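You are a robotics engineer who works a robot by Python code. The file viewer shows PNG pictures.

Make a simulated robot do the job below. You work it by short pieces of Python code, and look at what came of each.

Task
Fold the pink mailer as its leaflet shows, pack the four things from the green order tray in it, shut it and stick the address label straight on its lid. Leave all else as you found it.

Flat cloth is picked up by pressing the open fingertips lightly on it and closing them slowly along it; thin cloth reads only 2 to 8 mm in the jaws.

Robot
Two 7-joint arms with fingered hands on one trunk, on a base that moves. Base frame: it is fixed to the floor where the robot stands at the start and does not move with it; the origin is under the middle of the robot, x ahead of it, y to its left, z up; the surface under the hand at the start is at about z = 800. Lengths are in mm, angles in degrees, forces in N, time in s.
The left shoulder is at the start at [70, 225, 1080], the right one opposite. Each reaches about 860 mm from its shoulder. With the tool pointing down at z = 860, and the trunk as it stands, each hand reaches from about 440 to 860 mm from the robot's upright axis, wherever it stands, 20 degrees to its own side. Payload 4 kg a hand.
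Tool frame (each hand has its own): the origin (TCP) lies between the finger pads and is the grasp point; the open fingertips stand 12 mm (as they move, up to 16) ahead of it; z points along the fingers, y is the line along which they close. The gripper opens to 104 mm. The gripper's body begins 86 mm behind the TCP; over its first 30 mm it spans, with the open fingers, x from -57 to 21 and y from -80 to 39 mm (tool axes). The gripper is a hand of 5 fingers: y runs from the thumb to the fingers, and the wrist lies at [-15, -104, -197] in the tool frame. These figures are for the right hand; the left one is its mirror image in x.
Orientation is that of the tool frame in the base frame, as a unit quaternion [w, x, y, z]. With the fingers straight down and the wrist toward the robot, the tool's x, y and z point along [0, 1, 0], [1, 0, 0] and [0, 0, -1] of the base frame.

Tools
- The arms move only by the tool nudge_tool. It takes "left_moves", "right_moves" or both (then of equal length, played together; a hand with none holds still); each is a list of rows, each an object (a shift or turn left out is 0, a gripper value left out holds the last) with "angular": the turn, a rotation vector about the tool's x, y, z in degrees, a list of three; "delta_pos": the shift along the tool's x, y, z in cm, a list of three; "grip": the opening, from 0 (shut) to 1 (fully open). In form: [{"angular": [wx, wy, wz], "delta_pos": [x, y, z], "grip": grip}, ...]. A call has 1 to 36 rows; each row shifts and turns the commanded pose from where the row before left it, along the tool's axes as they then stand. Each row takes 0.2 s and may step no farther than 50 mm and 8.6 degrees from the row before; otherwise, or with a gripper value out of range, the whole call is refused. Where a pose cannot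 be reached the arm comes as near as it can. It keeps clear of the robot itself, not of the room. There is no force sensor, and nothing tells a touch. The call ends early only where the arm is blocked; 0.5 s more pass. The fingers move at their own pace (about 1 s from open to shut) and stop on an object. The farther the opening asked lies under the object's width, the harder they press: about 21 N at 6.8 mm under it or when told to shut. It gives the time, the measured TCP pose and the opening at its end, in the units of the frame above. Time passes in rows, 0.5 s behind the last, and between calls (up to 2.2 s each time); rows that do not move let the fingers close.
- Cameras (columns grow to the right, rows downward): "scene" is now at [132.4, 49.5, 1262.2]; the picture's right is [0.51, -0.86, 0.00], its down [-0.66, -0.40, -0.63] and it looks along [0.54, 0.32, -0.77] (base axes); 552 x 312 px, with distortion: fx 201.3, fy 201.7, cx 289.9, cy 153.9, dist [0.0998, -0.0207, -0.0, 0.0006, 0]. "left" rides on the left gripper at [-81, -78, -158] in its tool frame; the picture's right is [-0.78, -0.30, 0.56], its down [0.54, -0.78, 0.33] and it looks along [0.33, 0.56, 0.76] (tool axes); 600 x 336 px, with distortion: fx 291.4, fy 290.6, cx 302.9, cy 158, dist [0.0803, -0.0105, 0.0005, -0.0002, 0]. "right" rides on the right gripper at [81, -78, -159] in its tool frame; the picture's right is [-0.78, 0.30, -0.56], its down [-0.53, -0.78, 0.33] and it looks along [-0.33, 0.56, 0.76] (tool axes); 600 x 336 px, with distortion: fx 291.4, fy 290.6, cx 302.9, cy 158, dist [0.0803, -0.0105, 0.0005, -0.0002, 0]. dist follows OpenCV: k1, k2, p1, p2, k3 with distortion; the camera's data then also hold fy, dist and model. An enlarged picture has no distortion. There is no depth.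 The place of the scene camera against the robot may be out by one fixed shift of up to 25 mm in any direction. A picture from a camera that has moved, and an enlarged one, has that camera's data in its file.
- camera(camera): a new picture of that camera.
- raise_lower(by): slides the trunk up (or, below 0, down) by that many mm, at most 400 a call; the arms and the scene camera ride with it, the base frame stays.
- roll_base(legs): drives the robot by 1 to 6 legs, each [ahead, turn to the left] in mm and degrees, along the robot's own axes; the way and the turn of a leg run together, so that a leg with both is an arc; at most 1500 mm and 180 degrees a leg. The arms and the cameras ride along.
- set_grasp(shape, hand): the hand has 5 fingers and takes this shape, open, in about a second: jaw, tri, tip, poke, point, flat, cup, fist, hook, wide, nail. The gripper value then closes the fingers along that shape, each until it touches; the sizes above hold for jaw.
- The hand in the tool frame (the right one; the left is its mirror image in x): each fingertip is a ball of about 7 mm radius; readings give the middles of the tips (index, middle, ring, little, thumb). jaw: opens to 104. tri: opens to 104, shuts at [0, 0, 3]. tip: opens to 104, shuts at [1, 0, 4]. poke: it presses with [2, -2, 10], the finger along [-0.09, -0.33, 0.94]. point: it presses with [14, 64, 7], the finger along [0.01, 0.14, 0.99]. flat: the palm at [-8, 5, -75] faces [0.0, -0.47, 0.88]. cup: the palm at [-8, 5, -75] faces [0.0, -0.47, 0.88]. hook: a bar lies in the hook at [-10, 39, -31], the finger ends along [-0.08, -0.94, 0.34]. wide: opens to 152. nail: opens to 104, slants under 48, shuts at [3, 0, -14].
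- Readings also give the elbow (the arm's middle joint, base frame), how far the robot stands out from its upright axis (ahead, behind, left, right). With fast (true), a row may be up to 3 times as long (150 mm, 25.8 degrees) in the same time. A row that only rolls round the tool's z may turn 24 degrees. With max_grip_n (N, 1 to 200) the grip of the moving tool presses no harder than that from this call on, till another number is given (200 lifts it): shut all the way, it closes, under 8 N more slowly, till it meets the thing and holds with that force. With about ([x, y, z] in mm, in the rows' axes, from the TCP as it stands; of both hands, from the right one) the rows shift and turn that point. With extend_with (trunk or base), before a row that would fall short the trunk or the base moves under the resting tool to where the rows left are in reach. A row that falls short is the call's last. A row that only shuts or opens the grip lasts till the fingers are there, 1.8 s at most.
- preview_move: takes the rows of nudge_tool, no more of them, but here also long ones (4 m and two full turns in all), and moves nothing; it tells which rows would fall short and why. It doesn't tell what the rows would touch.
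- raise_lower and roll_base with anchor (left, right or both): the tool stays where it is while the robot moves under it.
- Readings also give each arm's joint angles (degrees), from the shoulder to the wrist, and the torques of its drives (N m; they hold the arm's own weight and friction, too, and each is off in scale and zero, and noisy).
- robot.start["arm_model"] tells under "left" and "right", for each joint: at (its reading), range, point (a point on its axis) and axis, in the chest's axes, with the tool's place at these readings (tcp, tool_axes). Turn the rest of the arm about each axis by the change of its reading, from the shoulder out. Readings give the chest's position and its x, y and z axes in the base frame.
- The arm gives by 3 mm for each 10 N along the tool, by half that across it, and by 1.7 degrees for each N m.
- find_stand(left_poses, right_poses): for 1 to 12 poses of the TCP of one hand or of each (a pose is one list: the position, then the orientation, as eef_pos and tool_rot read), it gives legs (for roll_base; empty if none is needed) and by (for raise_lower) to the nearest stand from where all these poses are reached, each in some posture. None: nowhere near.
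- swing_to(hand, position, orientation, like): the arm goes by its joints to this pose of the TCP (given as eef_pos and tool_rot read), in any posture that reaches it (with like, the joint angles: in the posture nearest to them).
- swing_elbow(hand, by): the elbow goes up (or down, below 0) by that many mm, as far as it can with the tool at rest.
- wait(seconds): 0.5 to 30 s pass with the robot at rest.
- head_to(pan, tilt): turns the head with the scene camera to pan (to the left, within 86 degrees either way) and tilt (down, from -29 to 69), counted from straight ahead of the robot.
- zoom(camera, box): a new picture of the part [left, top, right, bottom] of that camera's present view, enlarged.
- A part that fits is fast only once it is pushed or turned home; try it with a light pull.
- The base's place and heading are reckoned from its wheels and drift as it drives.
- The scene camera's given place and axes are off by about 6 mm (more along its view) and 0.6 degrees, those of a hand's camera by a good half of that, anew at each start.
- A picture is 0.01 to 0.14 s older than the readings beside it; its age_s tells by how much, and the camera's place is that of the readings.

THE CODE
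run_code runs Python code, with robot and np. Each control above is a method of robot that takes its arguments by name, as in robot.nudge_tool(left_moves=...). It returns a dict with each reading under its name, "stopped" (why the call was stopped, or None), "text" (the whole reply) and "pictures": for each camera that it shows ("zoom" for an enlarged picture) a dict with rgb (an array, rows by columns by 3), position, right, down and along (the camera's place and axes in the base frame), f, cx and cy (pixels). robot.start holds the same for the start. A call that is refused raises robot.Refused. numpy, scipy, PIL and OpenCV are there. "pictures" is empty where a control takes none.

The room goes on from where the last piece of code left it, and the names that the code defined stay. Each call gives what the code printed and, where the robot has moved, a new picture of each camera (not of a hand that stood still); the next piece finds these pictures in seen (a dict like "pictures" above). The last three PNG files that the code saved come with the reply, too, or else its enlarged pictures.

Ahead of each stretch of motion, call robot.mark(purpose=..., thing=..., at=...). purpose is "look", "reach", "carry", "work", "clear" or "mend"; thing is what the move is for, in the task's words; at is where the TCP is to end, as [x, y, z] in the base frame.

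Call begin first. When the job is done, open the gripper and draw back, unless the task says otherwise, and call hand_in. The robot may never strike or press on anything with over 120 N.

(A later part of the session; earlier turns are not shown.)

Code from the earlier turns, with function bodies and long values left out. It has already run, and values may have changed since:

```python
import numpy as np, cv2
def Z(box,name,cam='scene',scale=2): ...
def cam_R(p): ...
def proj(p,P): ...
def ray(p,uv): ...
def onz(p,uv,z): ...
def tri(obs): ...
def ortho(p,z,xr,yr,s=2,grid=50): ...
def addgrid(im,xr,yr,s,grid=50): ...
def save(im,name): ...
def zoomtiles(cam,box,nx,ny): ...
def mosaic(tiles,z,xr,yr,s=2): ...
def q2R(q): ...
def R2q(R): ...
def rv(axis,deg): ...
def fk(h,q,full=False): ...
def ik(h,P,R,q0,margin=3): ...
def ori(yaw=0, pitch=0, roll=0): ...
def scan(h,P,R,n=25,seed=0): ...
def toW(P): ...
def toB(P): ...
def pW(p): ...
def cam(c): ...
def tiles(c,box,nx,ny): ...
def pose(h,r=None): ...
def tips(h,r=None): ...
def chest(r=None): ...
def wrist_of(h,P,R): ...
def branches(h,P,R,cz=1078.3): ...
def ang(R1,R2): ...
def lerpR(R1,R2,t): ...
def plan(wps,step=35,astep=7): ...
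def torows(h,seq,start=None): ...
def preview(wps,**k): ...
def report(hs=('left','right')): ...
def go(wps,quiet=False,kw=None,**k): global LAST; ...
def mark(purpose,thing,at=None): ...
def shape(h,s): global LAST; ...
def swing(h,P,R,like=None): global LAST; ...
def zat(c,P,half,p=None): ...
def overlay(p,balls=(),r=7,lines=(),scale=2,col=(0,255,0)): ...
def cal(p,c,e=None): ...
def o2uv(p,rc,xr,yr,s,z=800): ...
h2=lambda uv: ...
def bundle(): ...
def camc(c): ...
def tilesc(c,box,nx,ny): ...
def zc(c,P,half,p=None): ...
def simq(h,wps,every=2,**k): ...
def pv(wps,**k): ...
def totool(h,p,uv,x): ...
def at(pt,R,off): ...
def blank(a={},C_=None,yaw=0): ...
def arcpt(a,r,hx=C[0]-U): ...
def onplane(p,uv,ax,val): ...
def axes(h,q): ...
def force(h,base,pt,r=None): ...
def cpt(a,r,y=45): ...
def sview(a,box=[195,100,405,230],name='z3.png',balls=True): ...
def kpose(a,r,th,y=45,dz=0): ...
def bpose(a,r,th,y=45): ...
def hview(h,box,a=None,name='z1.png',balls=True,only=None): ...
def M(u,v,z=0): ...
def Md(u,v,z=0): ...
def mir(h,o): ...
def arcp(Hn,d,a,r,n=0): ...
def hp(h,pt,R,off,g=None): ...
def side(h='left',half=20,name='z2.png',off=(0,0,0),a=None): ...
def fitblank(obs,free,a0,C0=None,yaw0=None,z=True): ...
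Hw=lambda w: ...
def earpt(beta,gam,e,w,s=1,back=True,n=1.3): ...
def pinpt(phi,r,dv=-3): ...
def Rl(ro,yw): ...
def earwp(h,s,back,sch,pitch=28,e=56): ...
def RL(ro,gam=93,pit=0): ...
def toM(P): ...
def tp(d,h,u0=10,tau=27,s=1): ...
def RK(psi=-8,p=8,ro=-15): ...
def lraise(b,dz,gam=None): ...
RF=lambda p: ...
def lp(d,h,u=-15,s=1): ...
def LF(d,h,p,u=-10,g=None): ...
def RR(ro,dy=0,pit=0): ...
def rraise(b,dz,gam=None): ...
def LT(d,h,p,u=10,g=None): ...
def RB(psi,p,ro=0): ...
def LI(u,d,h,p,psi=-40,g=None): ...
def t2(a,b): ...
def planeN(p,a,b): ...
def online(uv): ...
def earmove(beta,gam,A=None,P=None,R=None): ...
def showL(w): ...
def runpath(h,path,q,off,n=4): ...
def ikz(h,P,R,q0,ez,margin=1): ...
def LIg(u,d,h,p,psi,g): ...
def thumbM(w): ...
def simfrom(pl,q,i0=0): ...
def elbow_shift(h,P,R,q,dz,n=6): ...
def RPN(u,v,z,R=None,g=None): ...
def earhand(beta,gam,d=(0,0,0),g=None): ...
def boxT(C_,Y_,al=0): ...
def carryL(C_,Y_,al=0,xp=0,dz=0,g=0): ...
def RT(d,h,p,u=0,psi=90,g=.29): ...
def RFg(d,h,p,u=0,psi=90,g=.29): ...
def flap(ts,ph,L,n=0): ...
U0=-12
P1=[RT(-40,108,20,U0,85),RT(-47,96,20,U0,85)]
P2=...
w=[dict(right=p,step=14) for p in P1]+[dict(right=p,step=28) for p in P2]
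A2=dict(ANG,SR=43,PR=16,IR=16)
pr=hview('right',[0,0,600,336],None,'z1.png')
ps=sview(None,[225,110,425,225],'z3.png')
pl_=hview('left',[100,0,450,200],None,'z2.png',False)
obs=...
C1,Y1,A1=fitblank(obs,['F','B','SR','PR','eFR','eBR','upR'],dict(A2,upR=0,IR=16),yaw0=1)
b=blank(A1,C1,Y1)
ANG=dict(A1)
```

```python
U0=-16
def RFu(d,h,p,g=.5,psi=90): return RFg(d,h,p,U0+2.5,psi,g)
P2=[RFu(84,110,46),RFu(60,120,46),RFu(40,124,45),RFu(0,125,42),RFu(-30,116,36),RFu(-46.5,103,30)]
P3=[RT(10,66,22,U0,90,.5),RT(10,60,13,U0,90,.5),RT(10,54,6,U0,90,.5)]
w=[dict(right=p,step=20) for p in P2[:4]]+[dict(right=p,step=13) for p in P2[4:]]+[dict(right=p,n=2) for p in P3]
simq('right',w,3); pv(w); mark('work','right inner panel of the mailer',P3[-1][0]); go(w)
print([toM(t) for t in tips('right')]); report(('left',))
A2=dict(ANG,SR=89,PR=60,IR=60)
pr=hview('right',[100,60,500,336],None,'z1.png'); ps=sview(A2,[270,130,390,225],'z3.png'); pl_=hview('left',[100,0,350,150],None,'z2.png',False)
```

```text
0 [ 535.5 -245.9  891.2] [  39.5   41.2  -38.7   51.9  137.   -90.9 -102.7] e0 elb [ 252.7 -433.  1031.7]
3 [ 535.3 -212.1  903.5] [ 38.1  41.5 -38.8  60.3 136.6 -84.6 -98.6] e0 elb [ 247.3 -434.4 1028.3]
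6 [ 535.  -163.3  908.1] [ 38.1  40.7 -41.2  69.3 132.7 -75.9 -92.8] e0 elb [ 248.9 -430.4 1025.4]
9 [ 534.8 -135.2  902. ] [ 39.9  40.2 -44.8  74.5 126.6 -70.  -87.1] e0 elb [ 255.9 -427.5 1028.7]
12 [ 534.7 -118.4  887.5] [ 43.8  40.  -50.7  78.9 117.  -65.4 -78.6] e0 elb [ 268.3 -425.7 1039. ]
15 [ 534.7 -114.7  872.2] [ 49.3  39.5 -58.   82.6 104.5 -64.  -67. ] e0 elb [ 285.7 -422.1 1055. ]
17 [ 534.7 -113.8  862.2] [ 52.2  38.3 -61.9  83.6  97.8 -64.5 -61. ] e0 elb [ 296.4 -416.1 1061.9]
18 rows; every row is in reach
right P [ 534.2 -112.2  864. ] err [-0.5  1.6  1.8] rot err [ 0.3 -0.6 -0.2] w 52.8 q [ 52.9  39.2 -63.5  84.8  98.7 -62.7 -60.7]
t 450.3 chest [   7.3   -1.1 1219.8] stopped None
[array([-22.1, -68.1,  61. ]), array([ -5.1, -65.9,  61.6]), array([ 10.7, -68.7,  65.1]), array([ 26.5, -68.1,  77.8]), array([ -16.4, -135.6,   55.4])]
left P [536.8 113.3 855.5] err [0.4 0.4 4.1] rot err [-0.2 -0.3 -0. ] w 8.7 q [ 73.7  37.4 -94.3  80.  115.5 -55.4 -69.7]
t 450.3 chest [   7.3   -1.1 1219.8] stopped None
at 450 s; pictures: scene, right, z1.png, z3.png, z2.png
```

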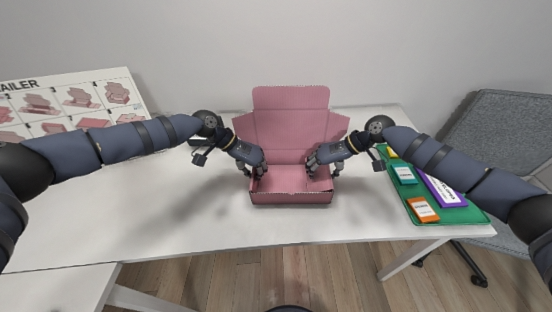

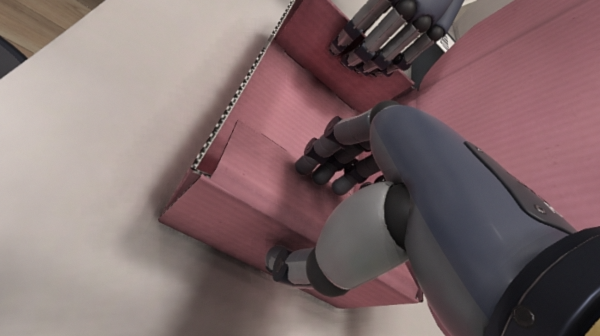

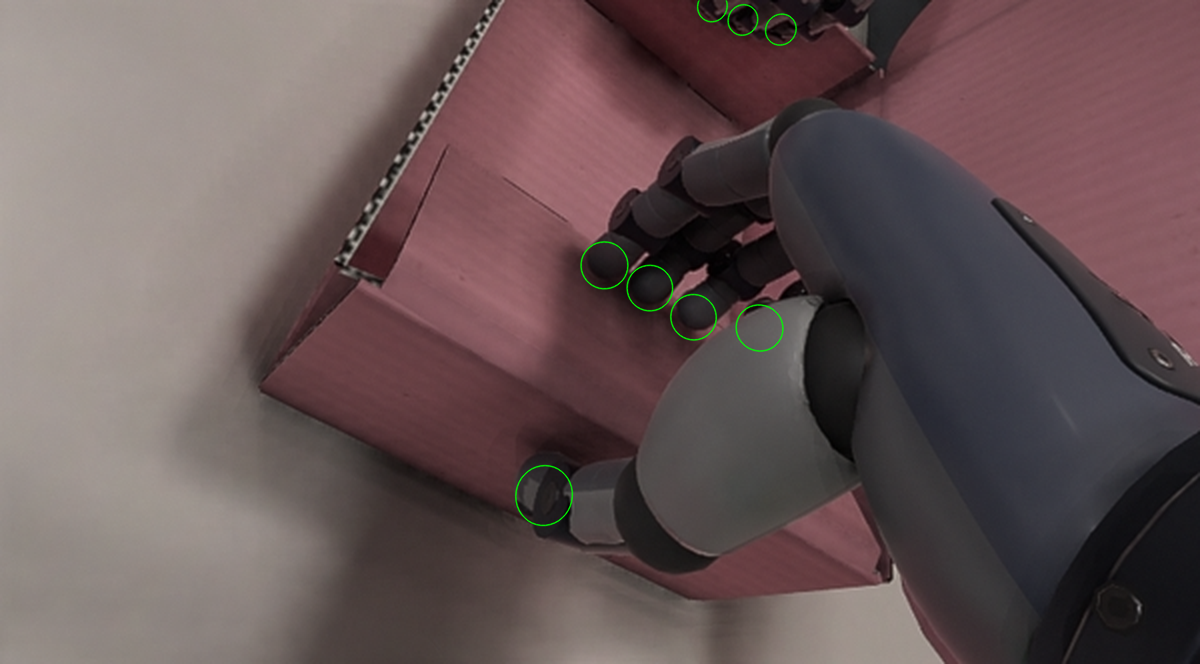

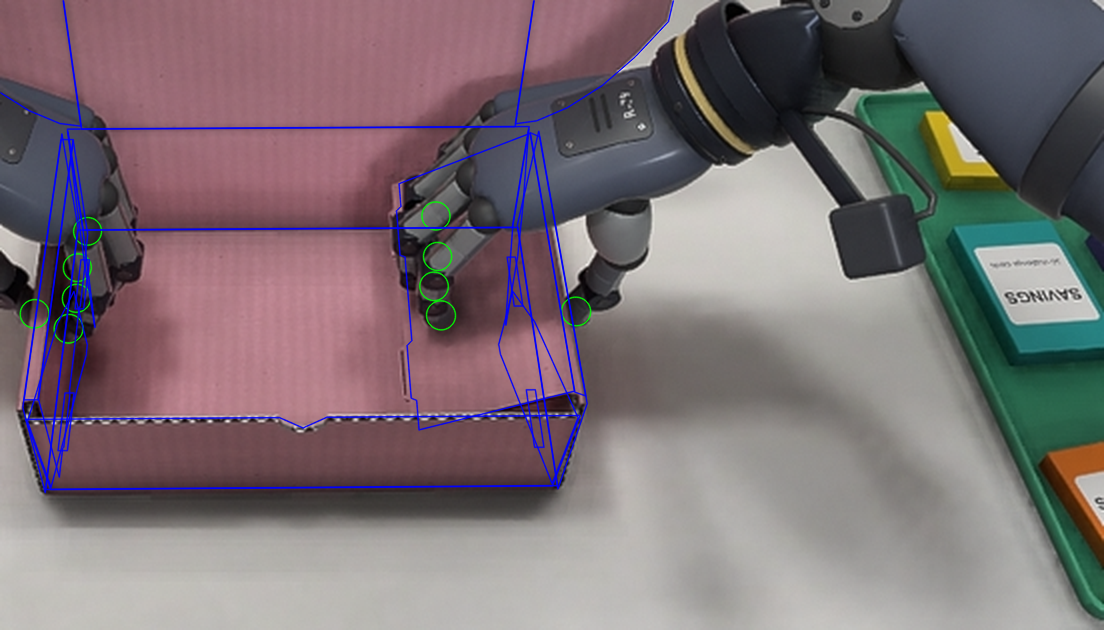

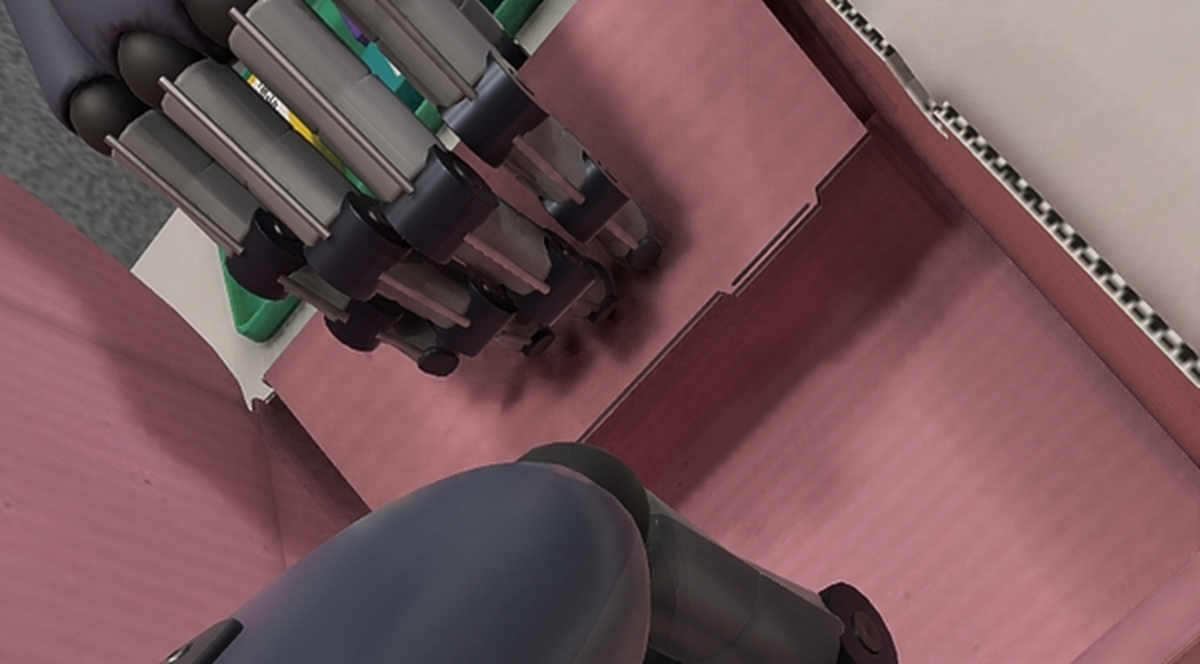

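```python
U0=-14
go([dict(right=RT(9.5,45,0,U0,90,.5),n=2)],quiet=True)
go([dict(right=RT(9,41,0,U0,90,.34),n=3),dict(right=RT(9,39,0,U0,90,.22),n=3)],kw=dict(max_grip_n=12)); print([toM(t) for t in tips('right')])
go([dict(right=RT(9,30,0,U0,91,.27),n=2),dict(right=RT(9,13,0,U0,92,.28),n=3),dict(right=RT(9,15,0,U0,92,.28),n=1)],kw=dict(max_grip_n=200)); print([toM(t) for t in tips('right')])
A2=dict(ANG,SR=89,PR=80,IR=80)
pr=hview('right',[100,60,500,336],None,'z1.png'); ps=sview(A2,[270,130,390,225],'z3.png'); pl_=hview('left',[100,0,350,150],None,'z2.png',False)
```

```text
right P [ 535.7 -127.6  844.3] err [-1.1 -0.7  0.5] rot err [ 0.3 -0.4 -0.1] w 28.8 q [ 54.   38.5 -66.2  83.4  93.8 -64.  -58.6]
t 452.9 chest [   7.6   -1.4 1219.8] stopped None
[array([-21. , -97.8,  39.2]), array([ -3.1, -96.4,  38.4]), array([ 12.4, -97.7,  42.6]), array([ 27.8, -96. ,  54.1]), array([ -16.2, -134.6,   39.4])]
right P [ 535.6 -122.8  820. ] err [-0.4  0.9  0.2] rot err [ 0.3 -0.6 -0.4] w 30.7 q [ 52.4  36.6 -66.6  80.3  93.4 -63.3 -62.5]
t 454.8 chest [   7.7   -1.3 1219.8] stopped None
[array([-22.4, -91.2,  15.2]), array([ -4.1, -90.4,  15.1]), array([ 11.8, -92.2,  18.4]), array([ 26.8, -91.8,  30.4]), array([ -14.4, -134.4,   15. ])]
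at 455 s; pictures: scene, right, z1.png, z3.png, z2.png
```

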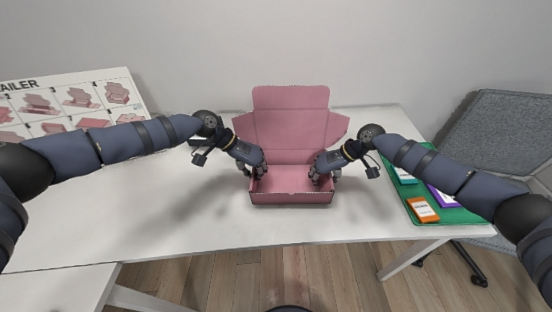

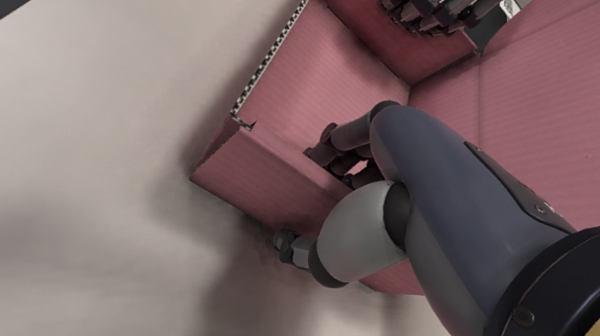

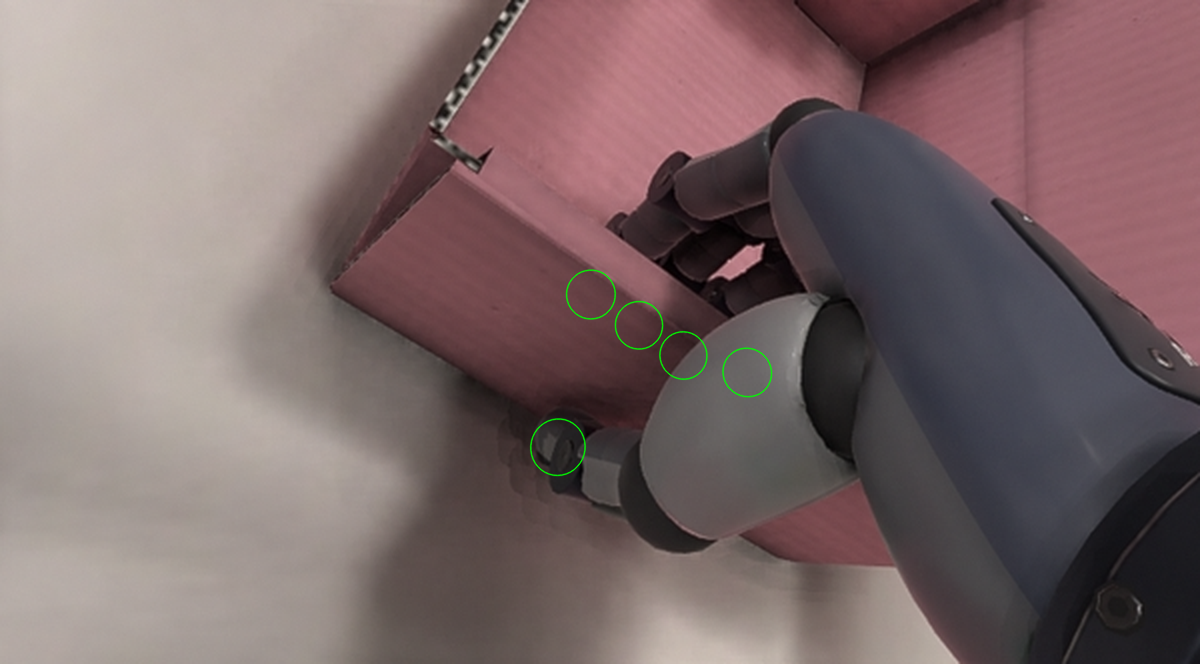

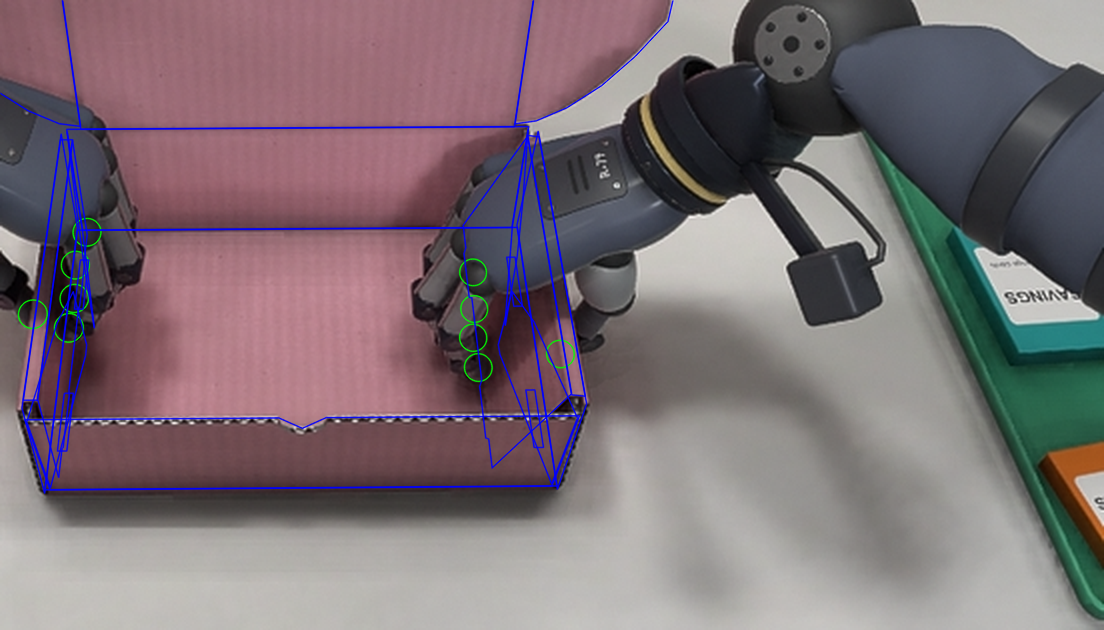

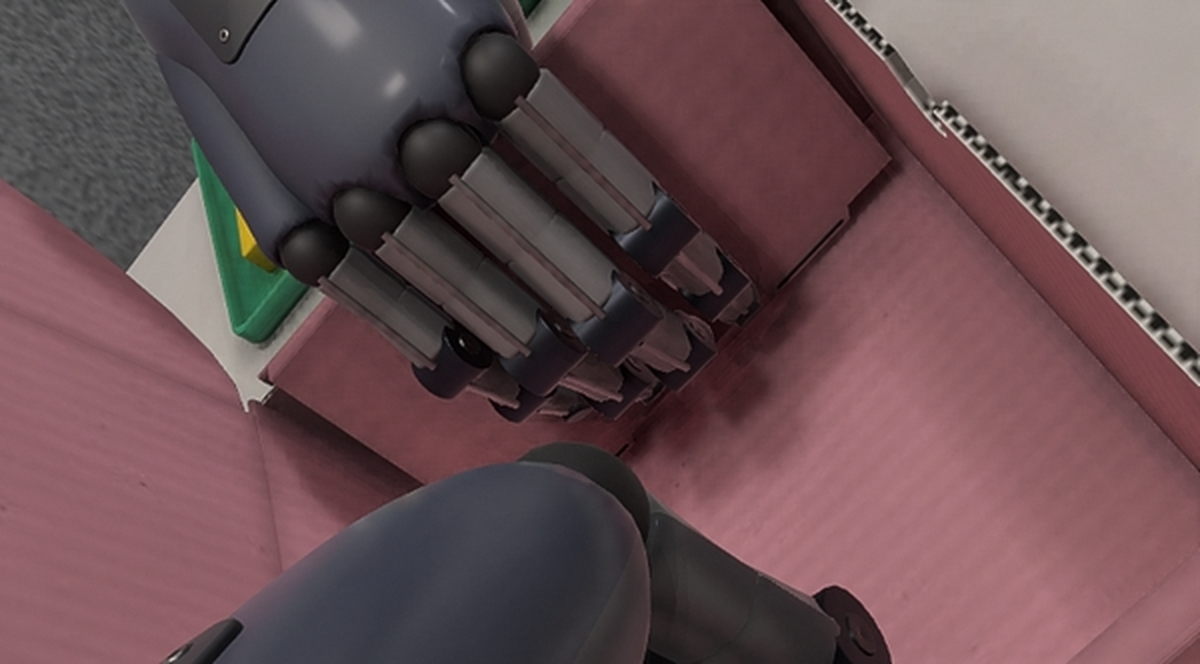

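```python
def RP(v,z,p,g,u=U0,psi=92): return (M(u,v,z),RB(psi,p),g)
go([dict(right=RP(-115.5,18,0,0),n=3),dict(right=RP(-118,19,7,0),n=3),dict(right=RP(-120,19.5,14,0),n=3)])
T5=tips('right'); print([toM(t) for t in T5])
pr=hview('right',[150,60,400,250],None,'z1.png'); pl_=hview('left',[170,10,330,110],None,'z2.png',False)
```

```text
right P [ 534.6 -131.9  818.6] err [-2.2 -1.1 -3.3] rot err [-0.7 -0.5  0.2] w 12.0 q [ 46.6  38.1 -59.8  74.6 107.9 -63.6 -78.9]
t 457.3 chest [   9.3    0.5 1220.6] stopped None
[array([ -23.1, -111.3,   15.4]), array([  -5.2, -110.6,   17. ]), array([  10.6, -110.3,   18.2]), array([  26.2, -110.9,   30.7]), array([ -15.6, -129.1,   13.4])]
at 457 s; pictures: scene, right, z1.png, z2.png
```

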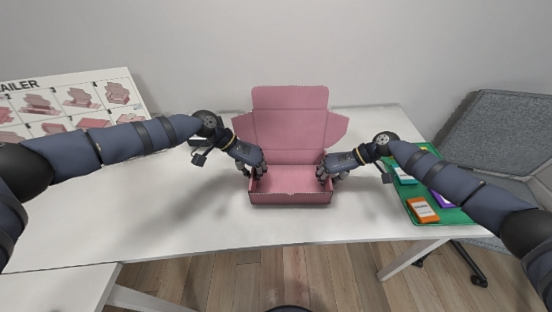

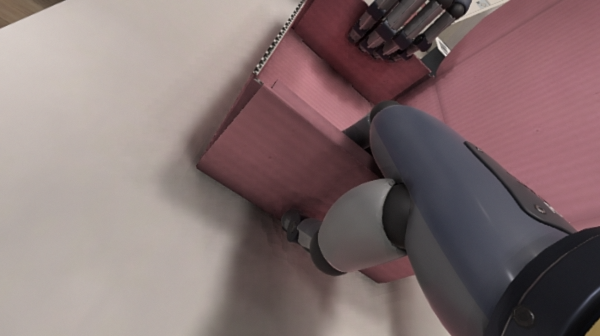

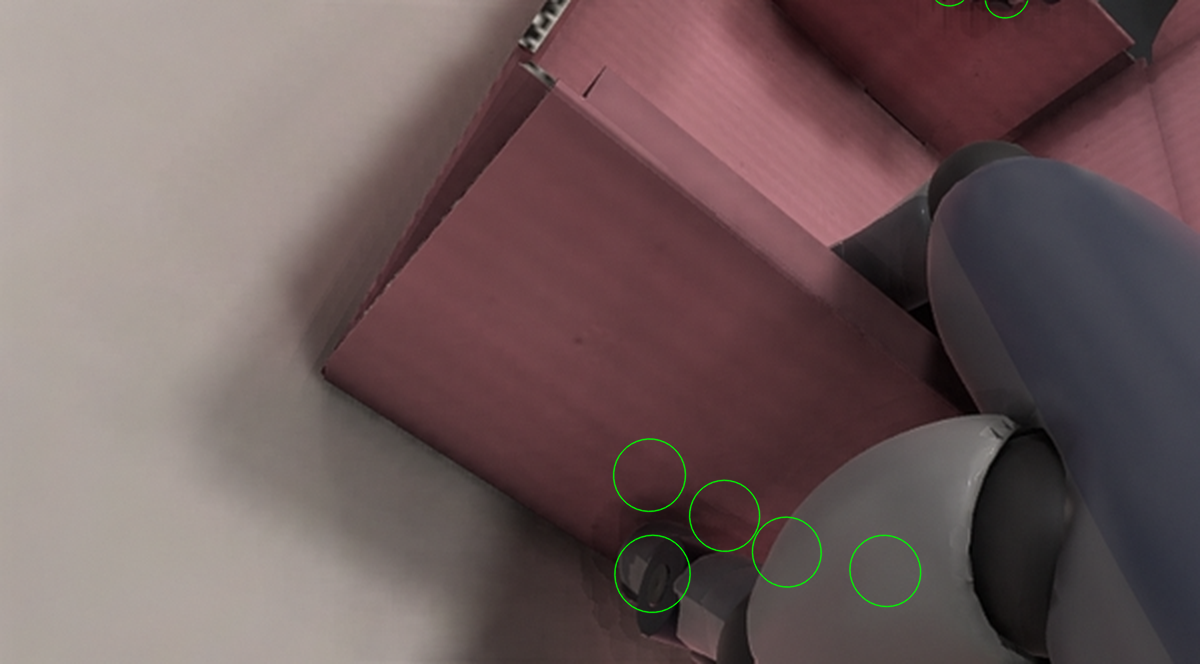

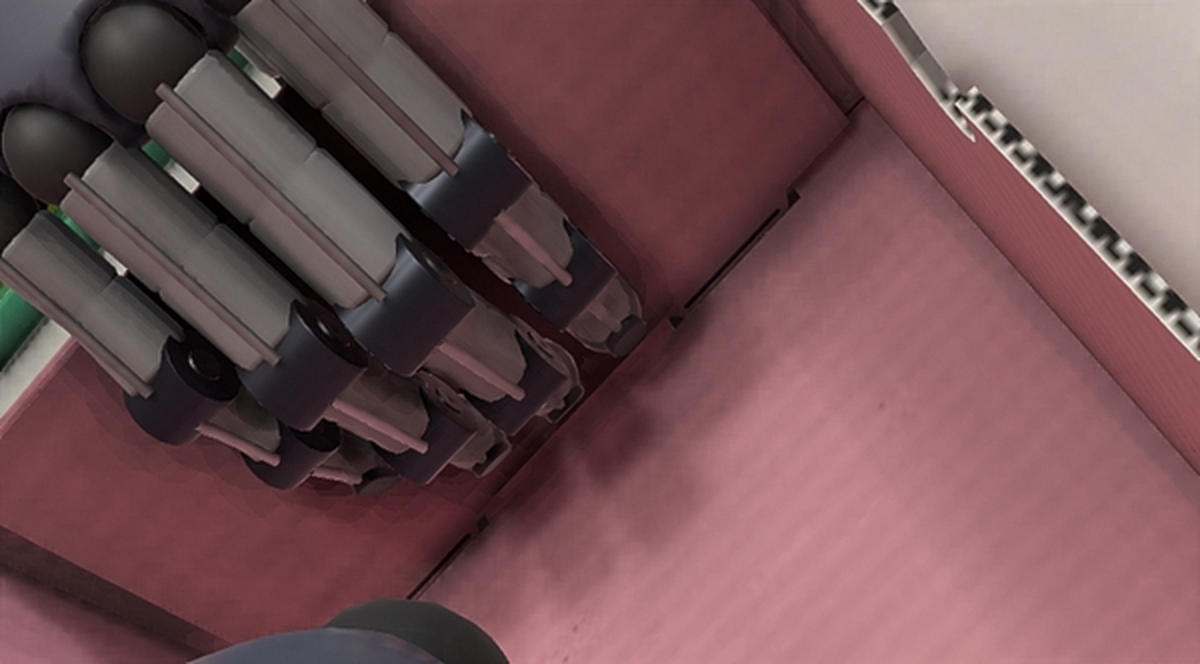

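```python
go([dict(right=RP(-121,17.5,4,0),n=2),dict(right=RP(-121,14,-10,0),n=4)],kw=dict(max_grip_n=8)); print([toM(t) for t in tips('right')])
pz=hview('left',[170,10,330,110],None,'z1.png',False)
go([dict(right=RP(-121,16,-5,.13),n=2),dict(right=RP(-121,30,0,.26),n=3)],kw=dict(max_grip_n=200))
pl_=hview('left',[170,10,330,110],None,'z2.png',False); ps=sview(None,[230,130,360,225],'z3.png',False)
```

```text
right P [ 536.4 -129.6  817.8] err [-0.4  2.2  1.4] rot err [ 0.1 -0.2 -0. ] w 9.5 q [ 56.6  34.7 -71.7  81.2  85.5 -66.9 -54.4]
t 459.0 chest [   7.2    0.6 1219.6] stopped None
[array([ -21.1, -110. ,   10.8]), array([  -3.7, -109. ,   11. ]), array([  12.5, -108.2,   13.3]), array([  28. , -103.8,   25.2]), array([ -13. , -130.2,   14.6])]
right P [ 535.9 -130.4  831.9] err [-0.9  1.4 -0.5] rot err [-0.1 -0.5 -0.1] w 27.2 q [ 54.3  38.  -67.7  81.1  95.3 -64.1 -62.6]
t 460.6 chest [   7.4   -0.3 1219.9] stopped None
at 461 s; pictures: scene, right, z1.png, z2.png, z3.png
```

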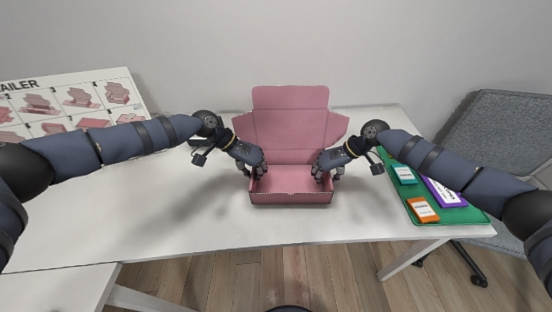

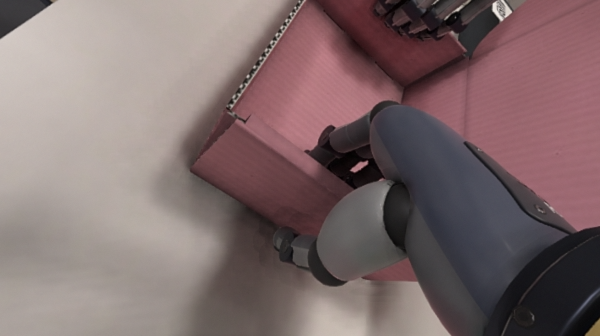

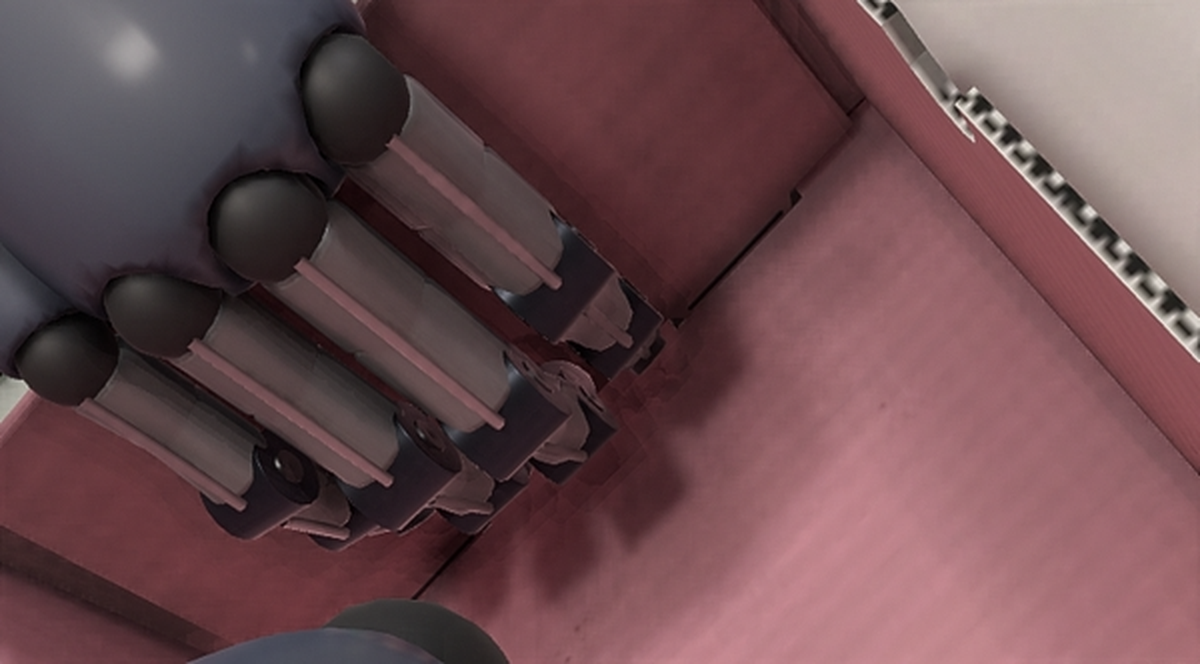

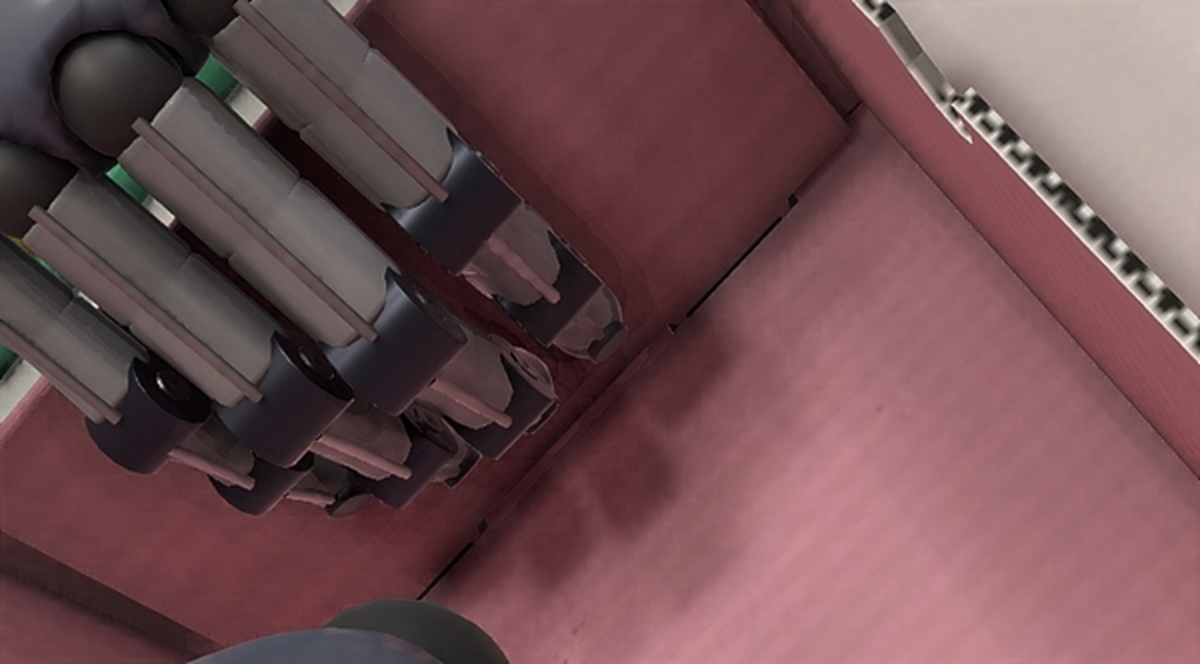

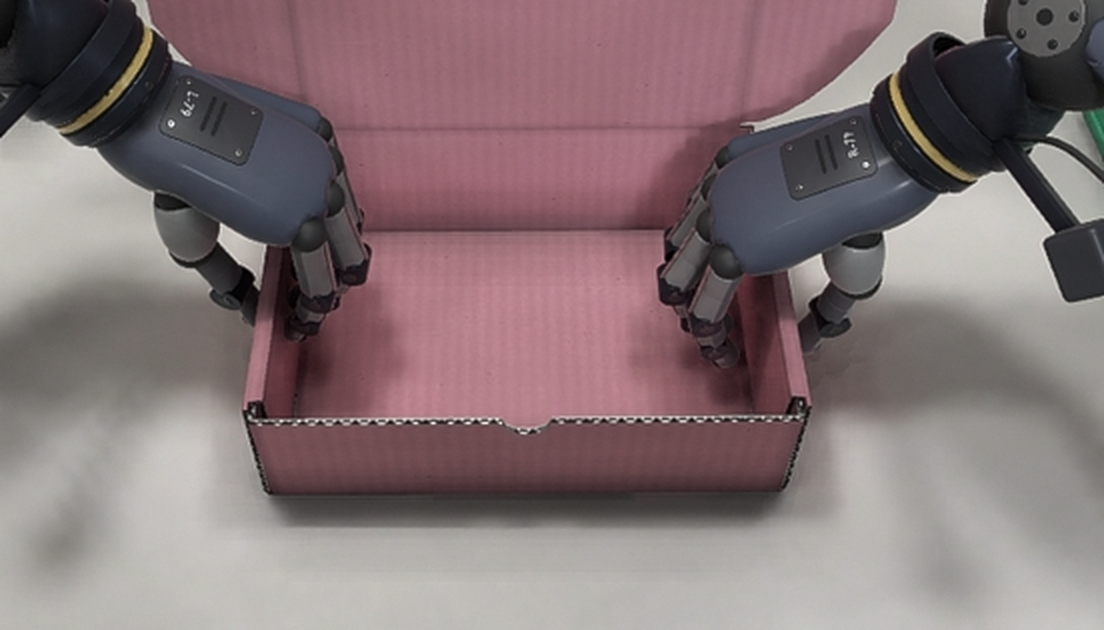

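```python
pr=hview('right',[100,0,500,300],None,'z1.png',False); pl_=hview('left',[100,0,450,200],None,'z2.png',False)
```

```text
at 461 s; pictures: z1.png, z2.png
```

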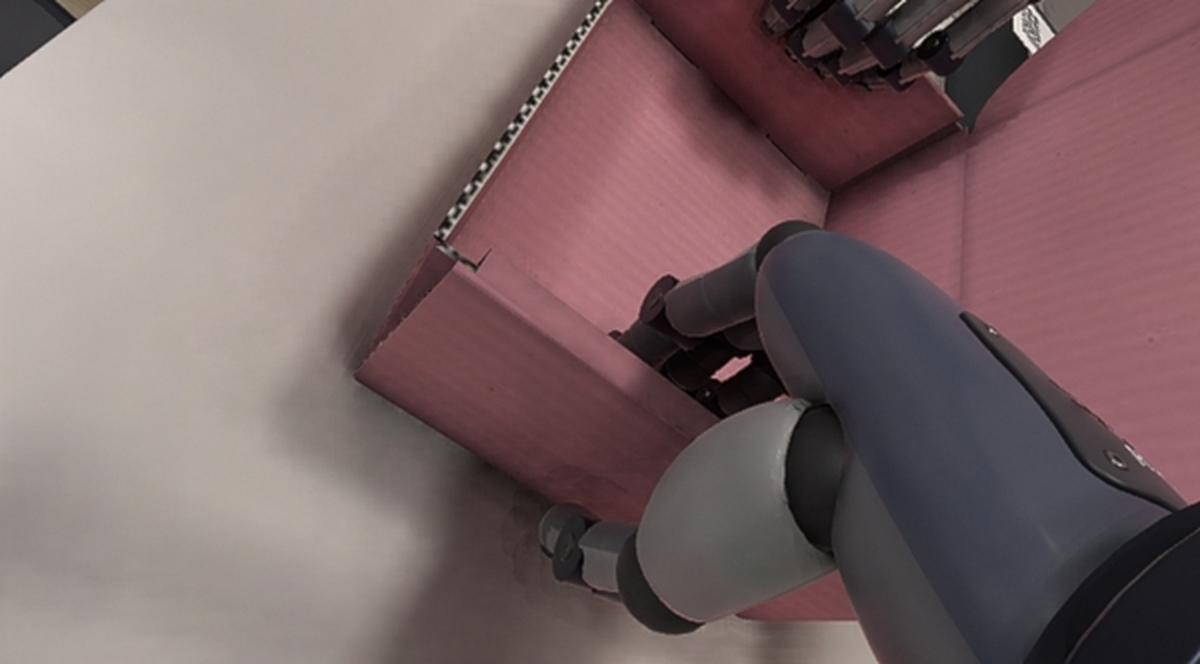

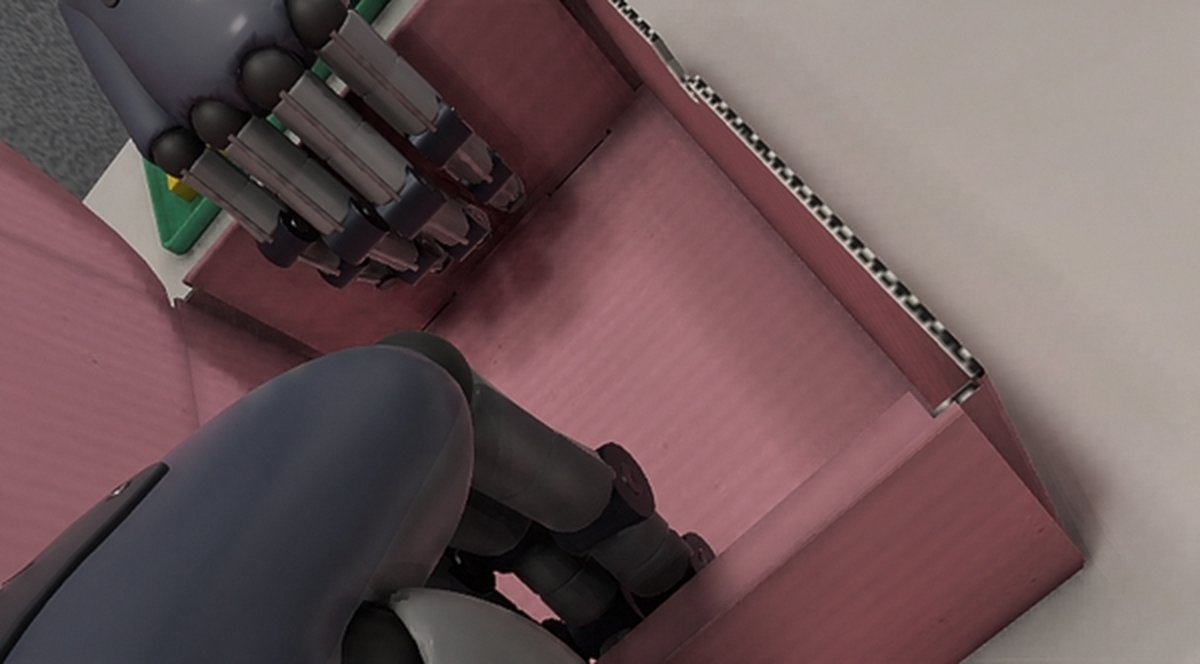

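```python
TL=[toM(t) for t in tips('left')]; print(TL)
vL=((TL[0][1]+TL[1][1])/2+TL[4][1])/2; vR=-119.7; print(vL,vL-vR)
def LPf(v,z,g=.26,u=-12): R=RB(-90,0); return (M(u,v,z)-R@np.array([2.5,7+52*g,3.7]),R,g)
def RPf(v,z,g=.26,u=-12): R=RB(90,0); return (M(u,v,z)-R@np.array([-2.5,7+52*g,3.7]),R,g)
w=[dict(left=LPf(vL-20.5,54),right=RPf(vR+20.5,55),n=2),dict(left=LPf(vL-20,86),right=RPf(vR+20,86),n=2),dict(left=LPf(vL-8,94),right=RPf(vR+8,94),n=2),dict(left=LPf(vL-1,91),right=RPf(vR+1,91),n=2),dict(left=LPf(vL-1,79),right=RPf(vR+1,79),n=4),dict(n=1)]
pv(w); mark('work','rolled side walls of the mailer',w[-2]['right'][0]); go(w)
print([toM(t) for t in tips('left')],[toM(t) for t in tips('right')])
uv=proj(camc('left'),M(-43,-115,0)); pz=hview('left',[int(uv[0])-50,max(0,int(uv[1])-28),int(uv[0])+50,max(0,int(uv[1])-28)+56],None,'z2.png',False)
uv=proj(camc('right'),M(-43,119,0)); pz1=hview('right',[int(uv[0])-50,max(0,int(uv[1])-28),int(uv[0])+50,max(0,int(uv[1])-28)+56],None,'z1.png',False); ps=sview(None,[230,130,360,225],'z3.png',False)
```

```text
[array([-17.7, 114.6,  48.2]), array([ -1.7, 113.1,  49.7]), array([ 13.1, 113.8,  53.6]), array([ 29. , 108. ,  64.3]), array([-10.9, 133.5,  50.6])]
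123.70611979400324 243.40611979400325
13 rows; every row is in reach
left P [535.  130.7 892.4] err [ 0.4 -1.7  7.3] rot err [-0.7 -0.4 -0.2] w 26.9 q [ 77.5  43.6 -94.8  87.5 114.1 -52.2 -59.4]
right P [ 534.8 -148.   891.9] err [-1.6  2.   6.8] rot err [ 0.7 -0.9 -0.1] w 27.5 q [ 57.2  42.7 -64.2  87.5  96.8 -67.8 -57.1]
t 463.7 chest [   6.4   -1.5 1220.5] stopped None
[array([-20.2, 123.4,  86.9]), array([ -2.8, 121.3,  85.8]), array([ 13.1, 120.8,  90.4]), array([ 28.7, 118.2, 102.2]), array([-13.7, 163.4,  86.9])] [array([ -21.3, -118.3,   85.5]), array([  -5.4, -118.5,   86.5]), array([  11.4, -116.2,   90.3]), array([  25.9, -113.6,  101.9]), array([ -16.7, -159.2,   86.5])]
at 464 s; pictures: scene, right, left, z2.png, z1.png, z3.png
```

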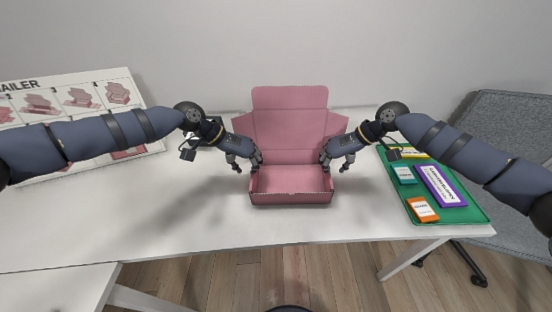

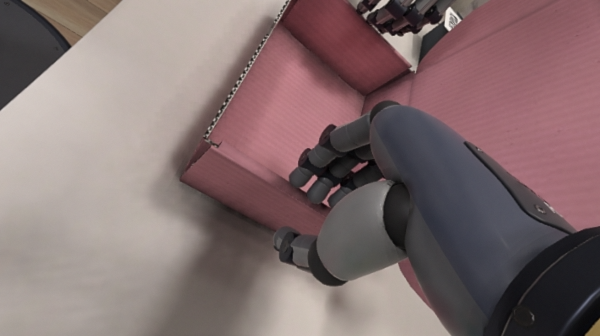

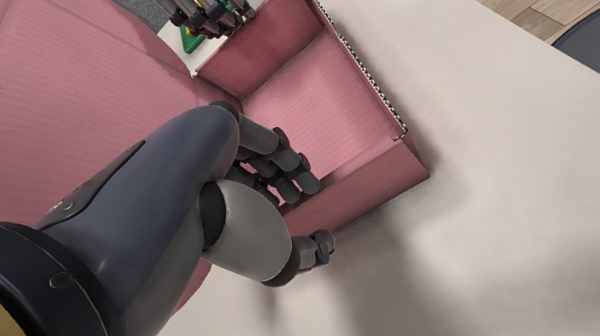

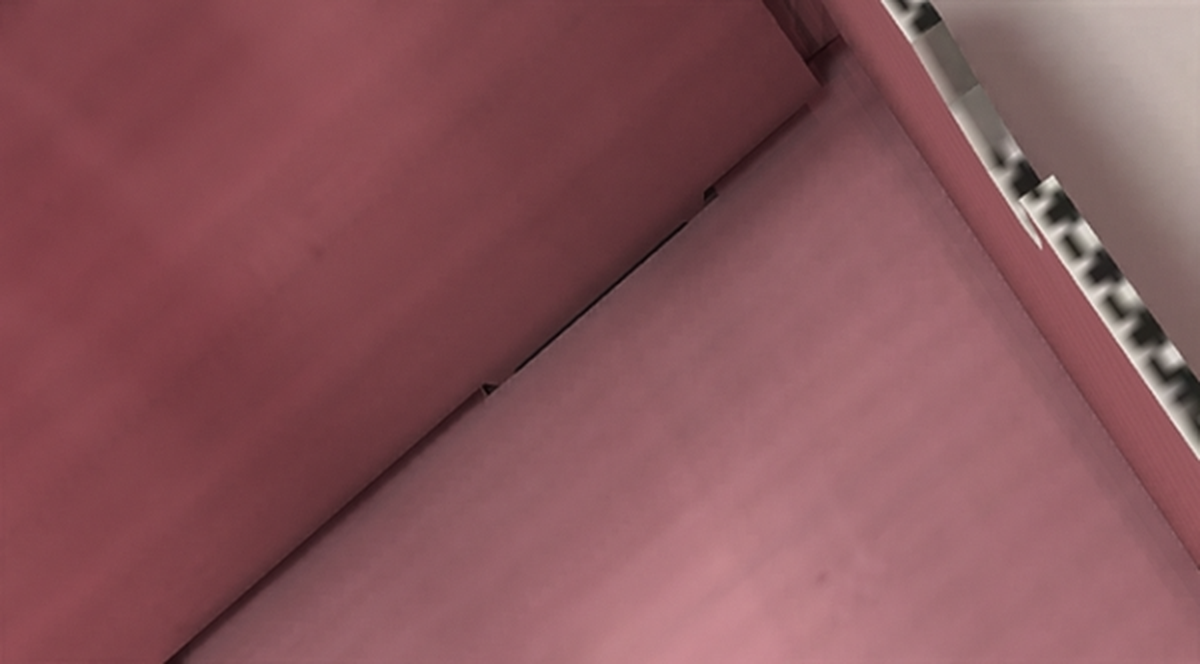

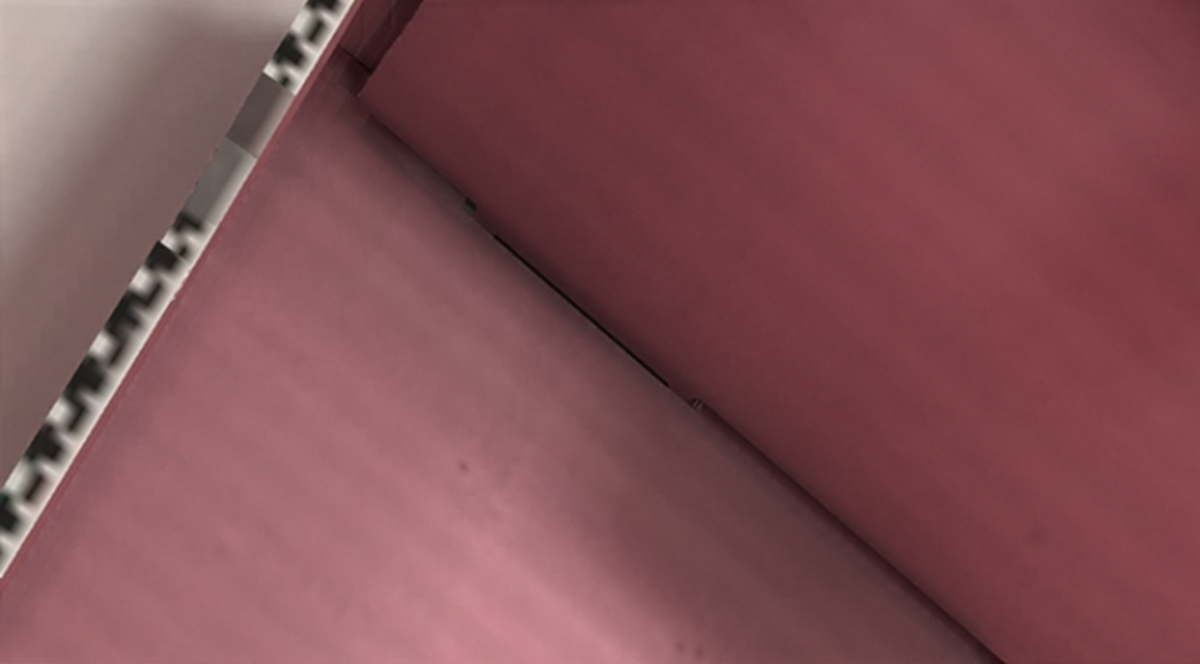

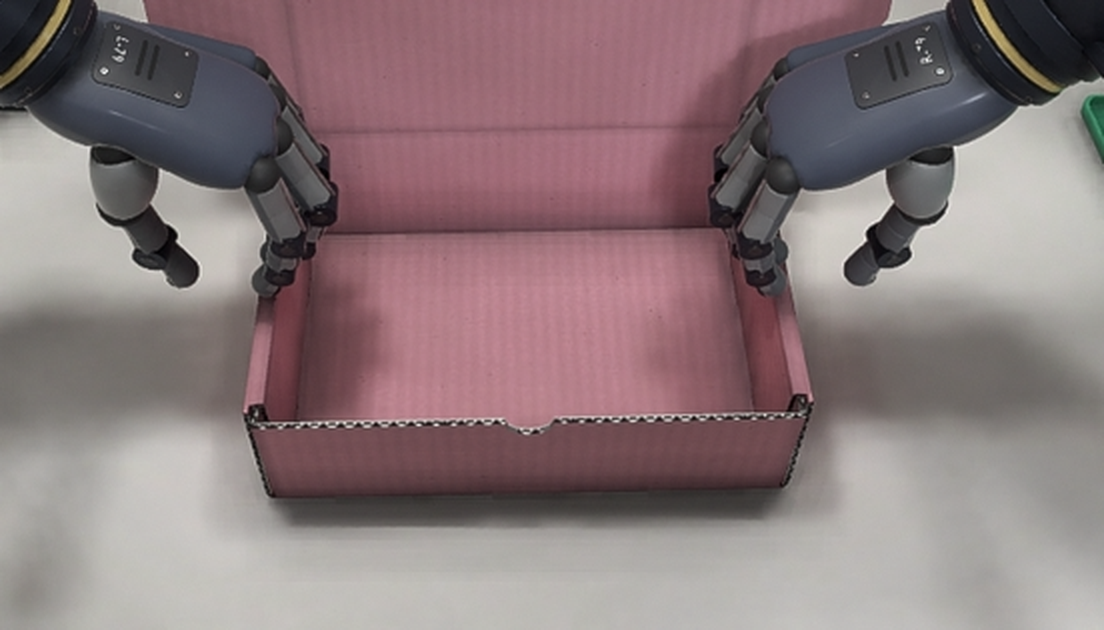

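```python
pt=sview(None,[365,135,505,235],'z3.png',False)
pt1=sview(None,[380,138,460,190],'z1.png',False); pt2=sview(None,[395,175,485,230],'z2.png',False)
print(pt['position'])
```

```text
[ 147.2   -5.  1403.7]
at 464 s; pictures: z3.png, z1.png, z2.png
```

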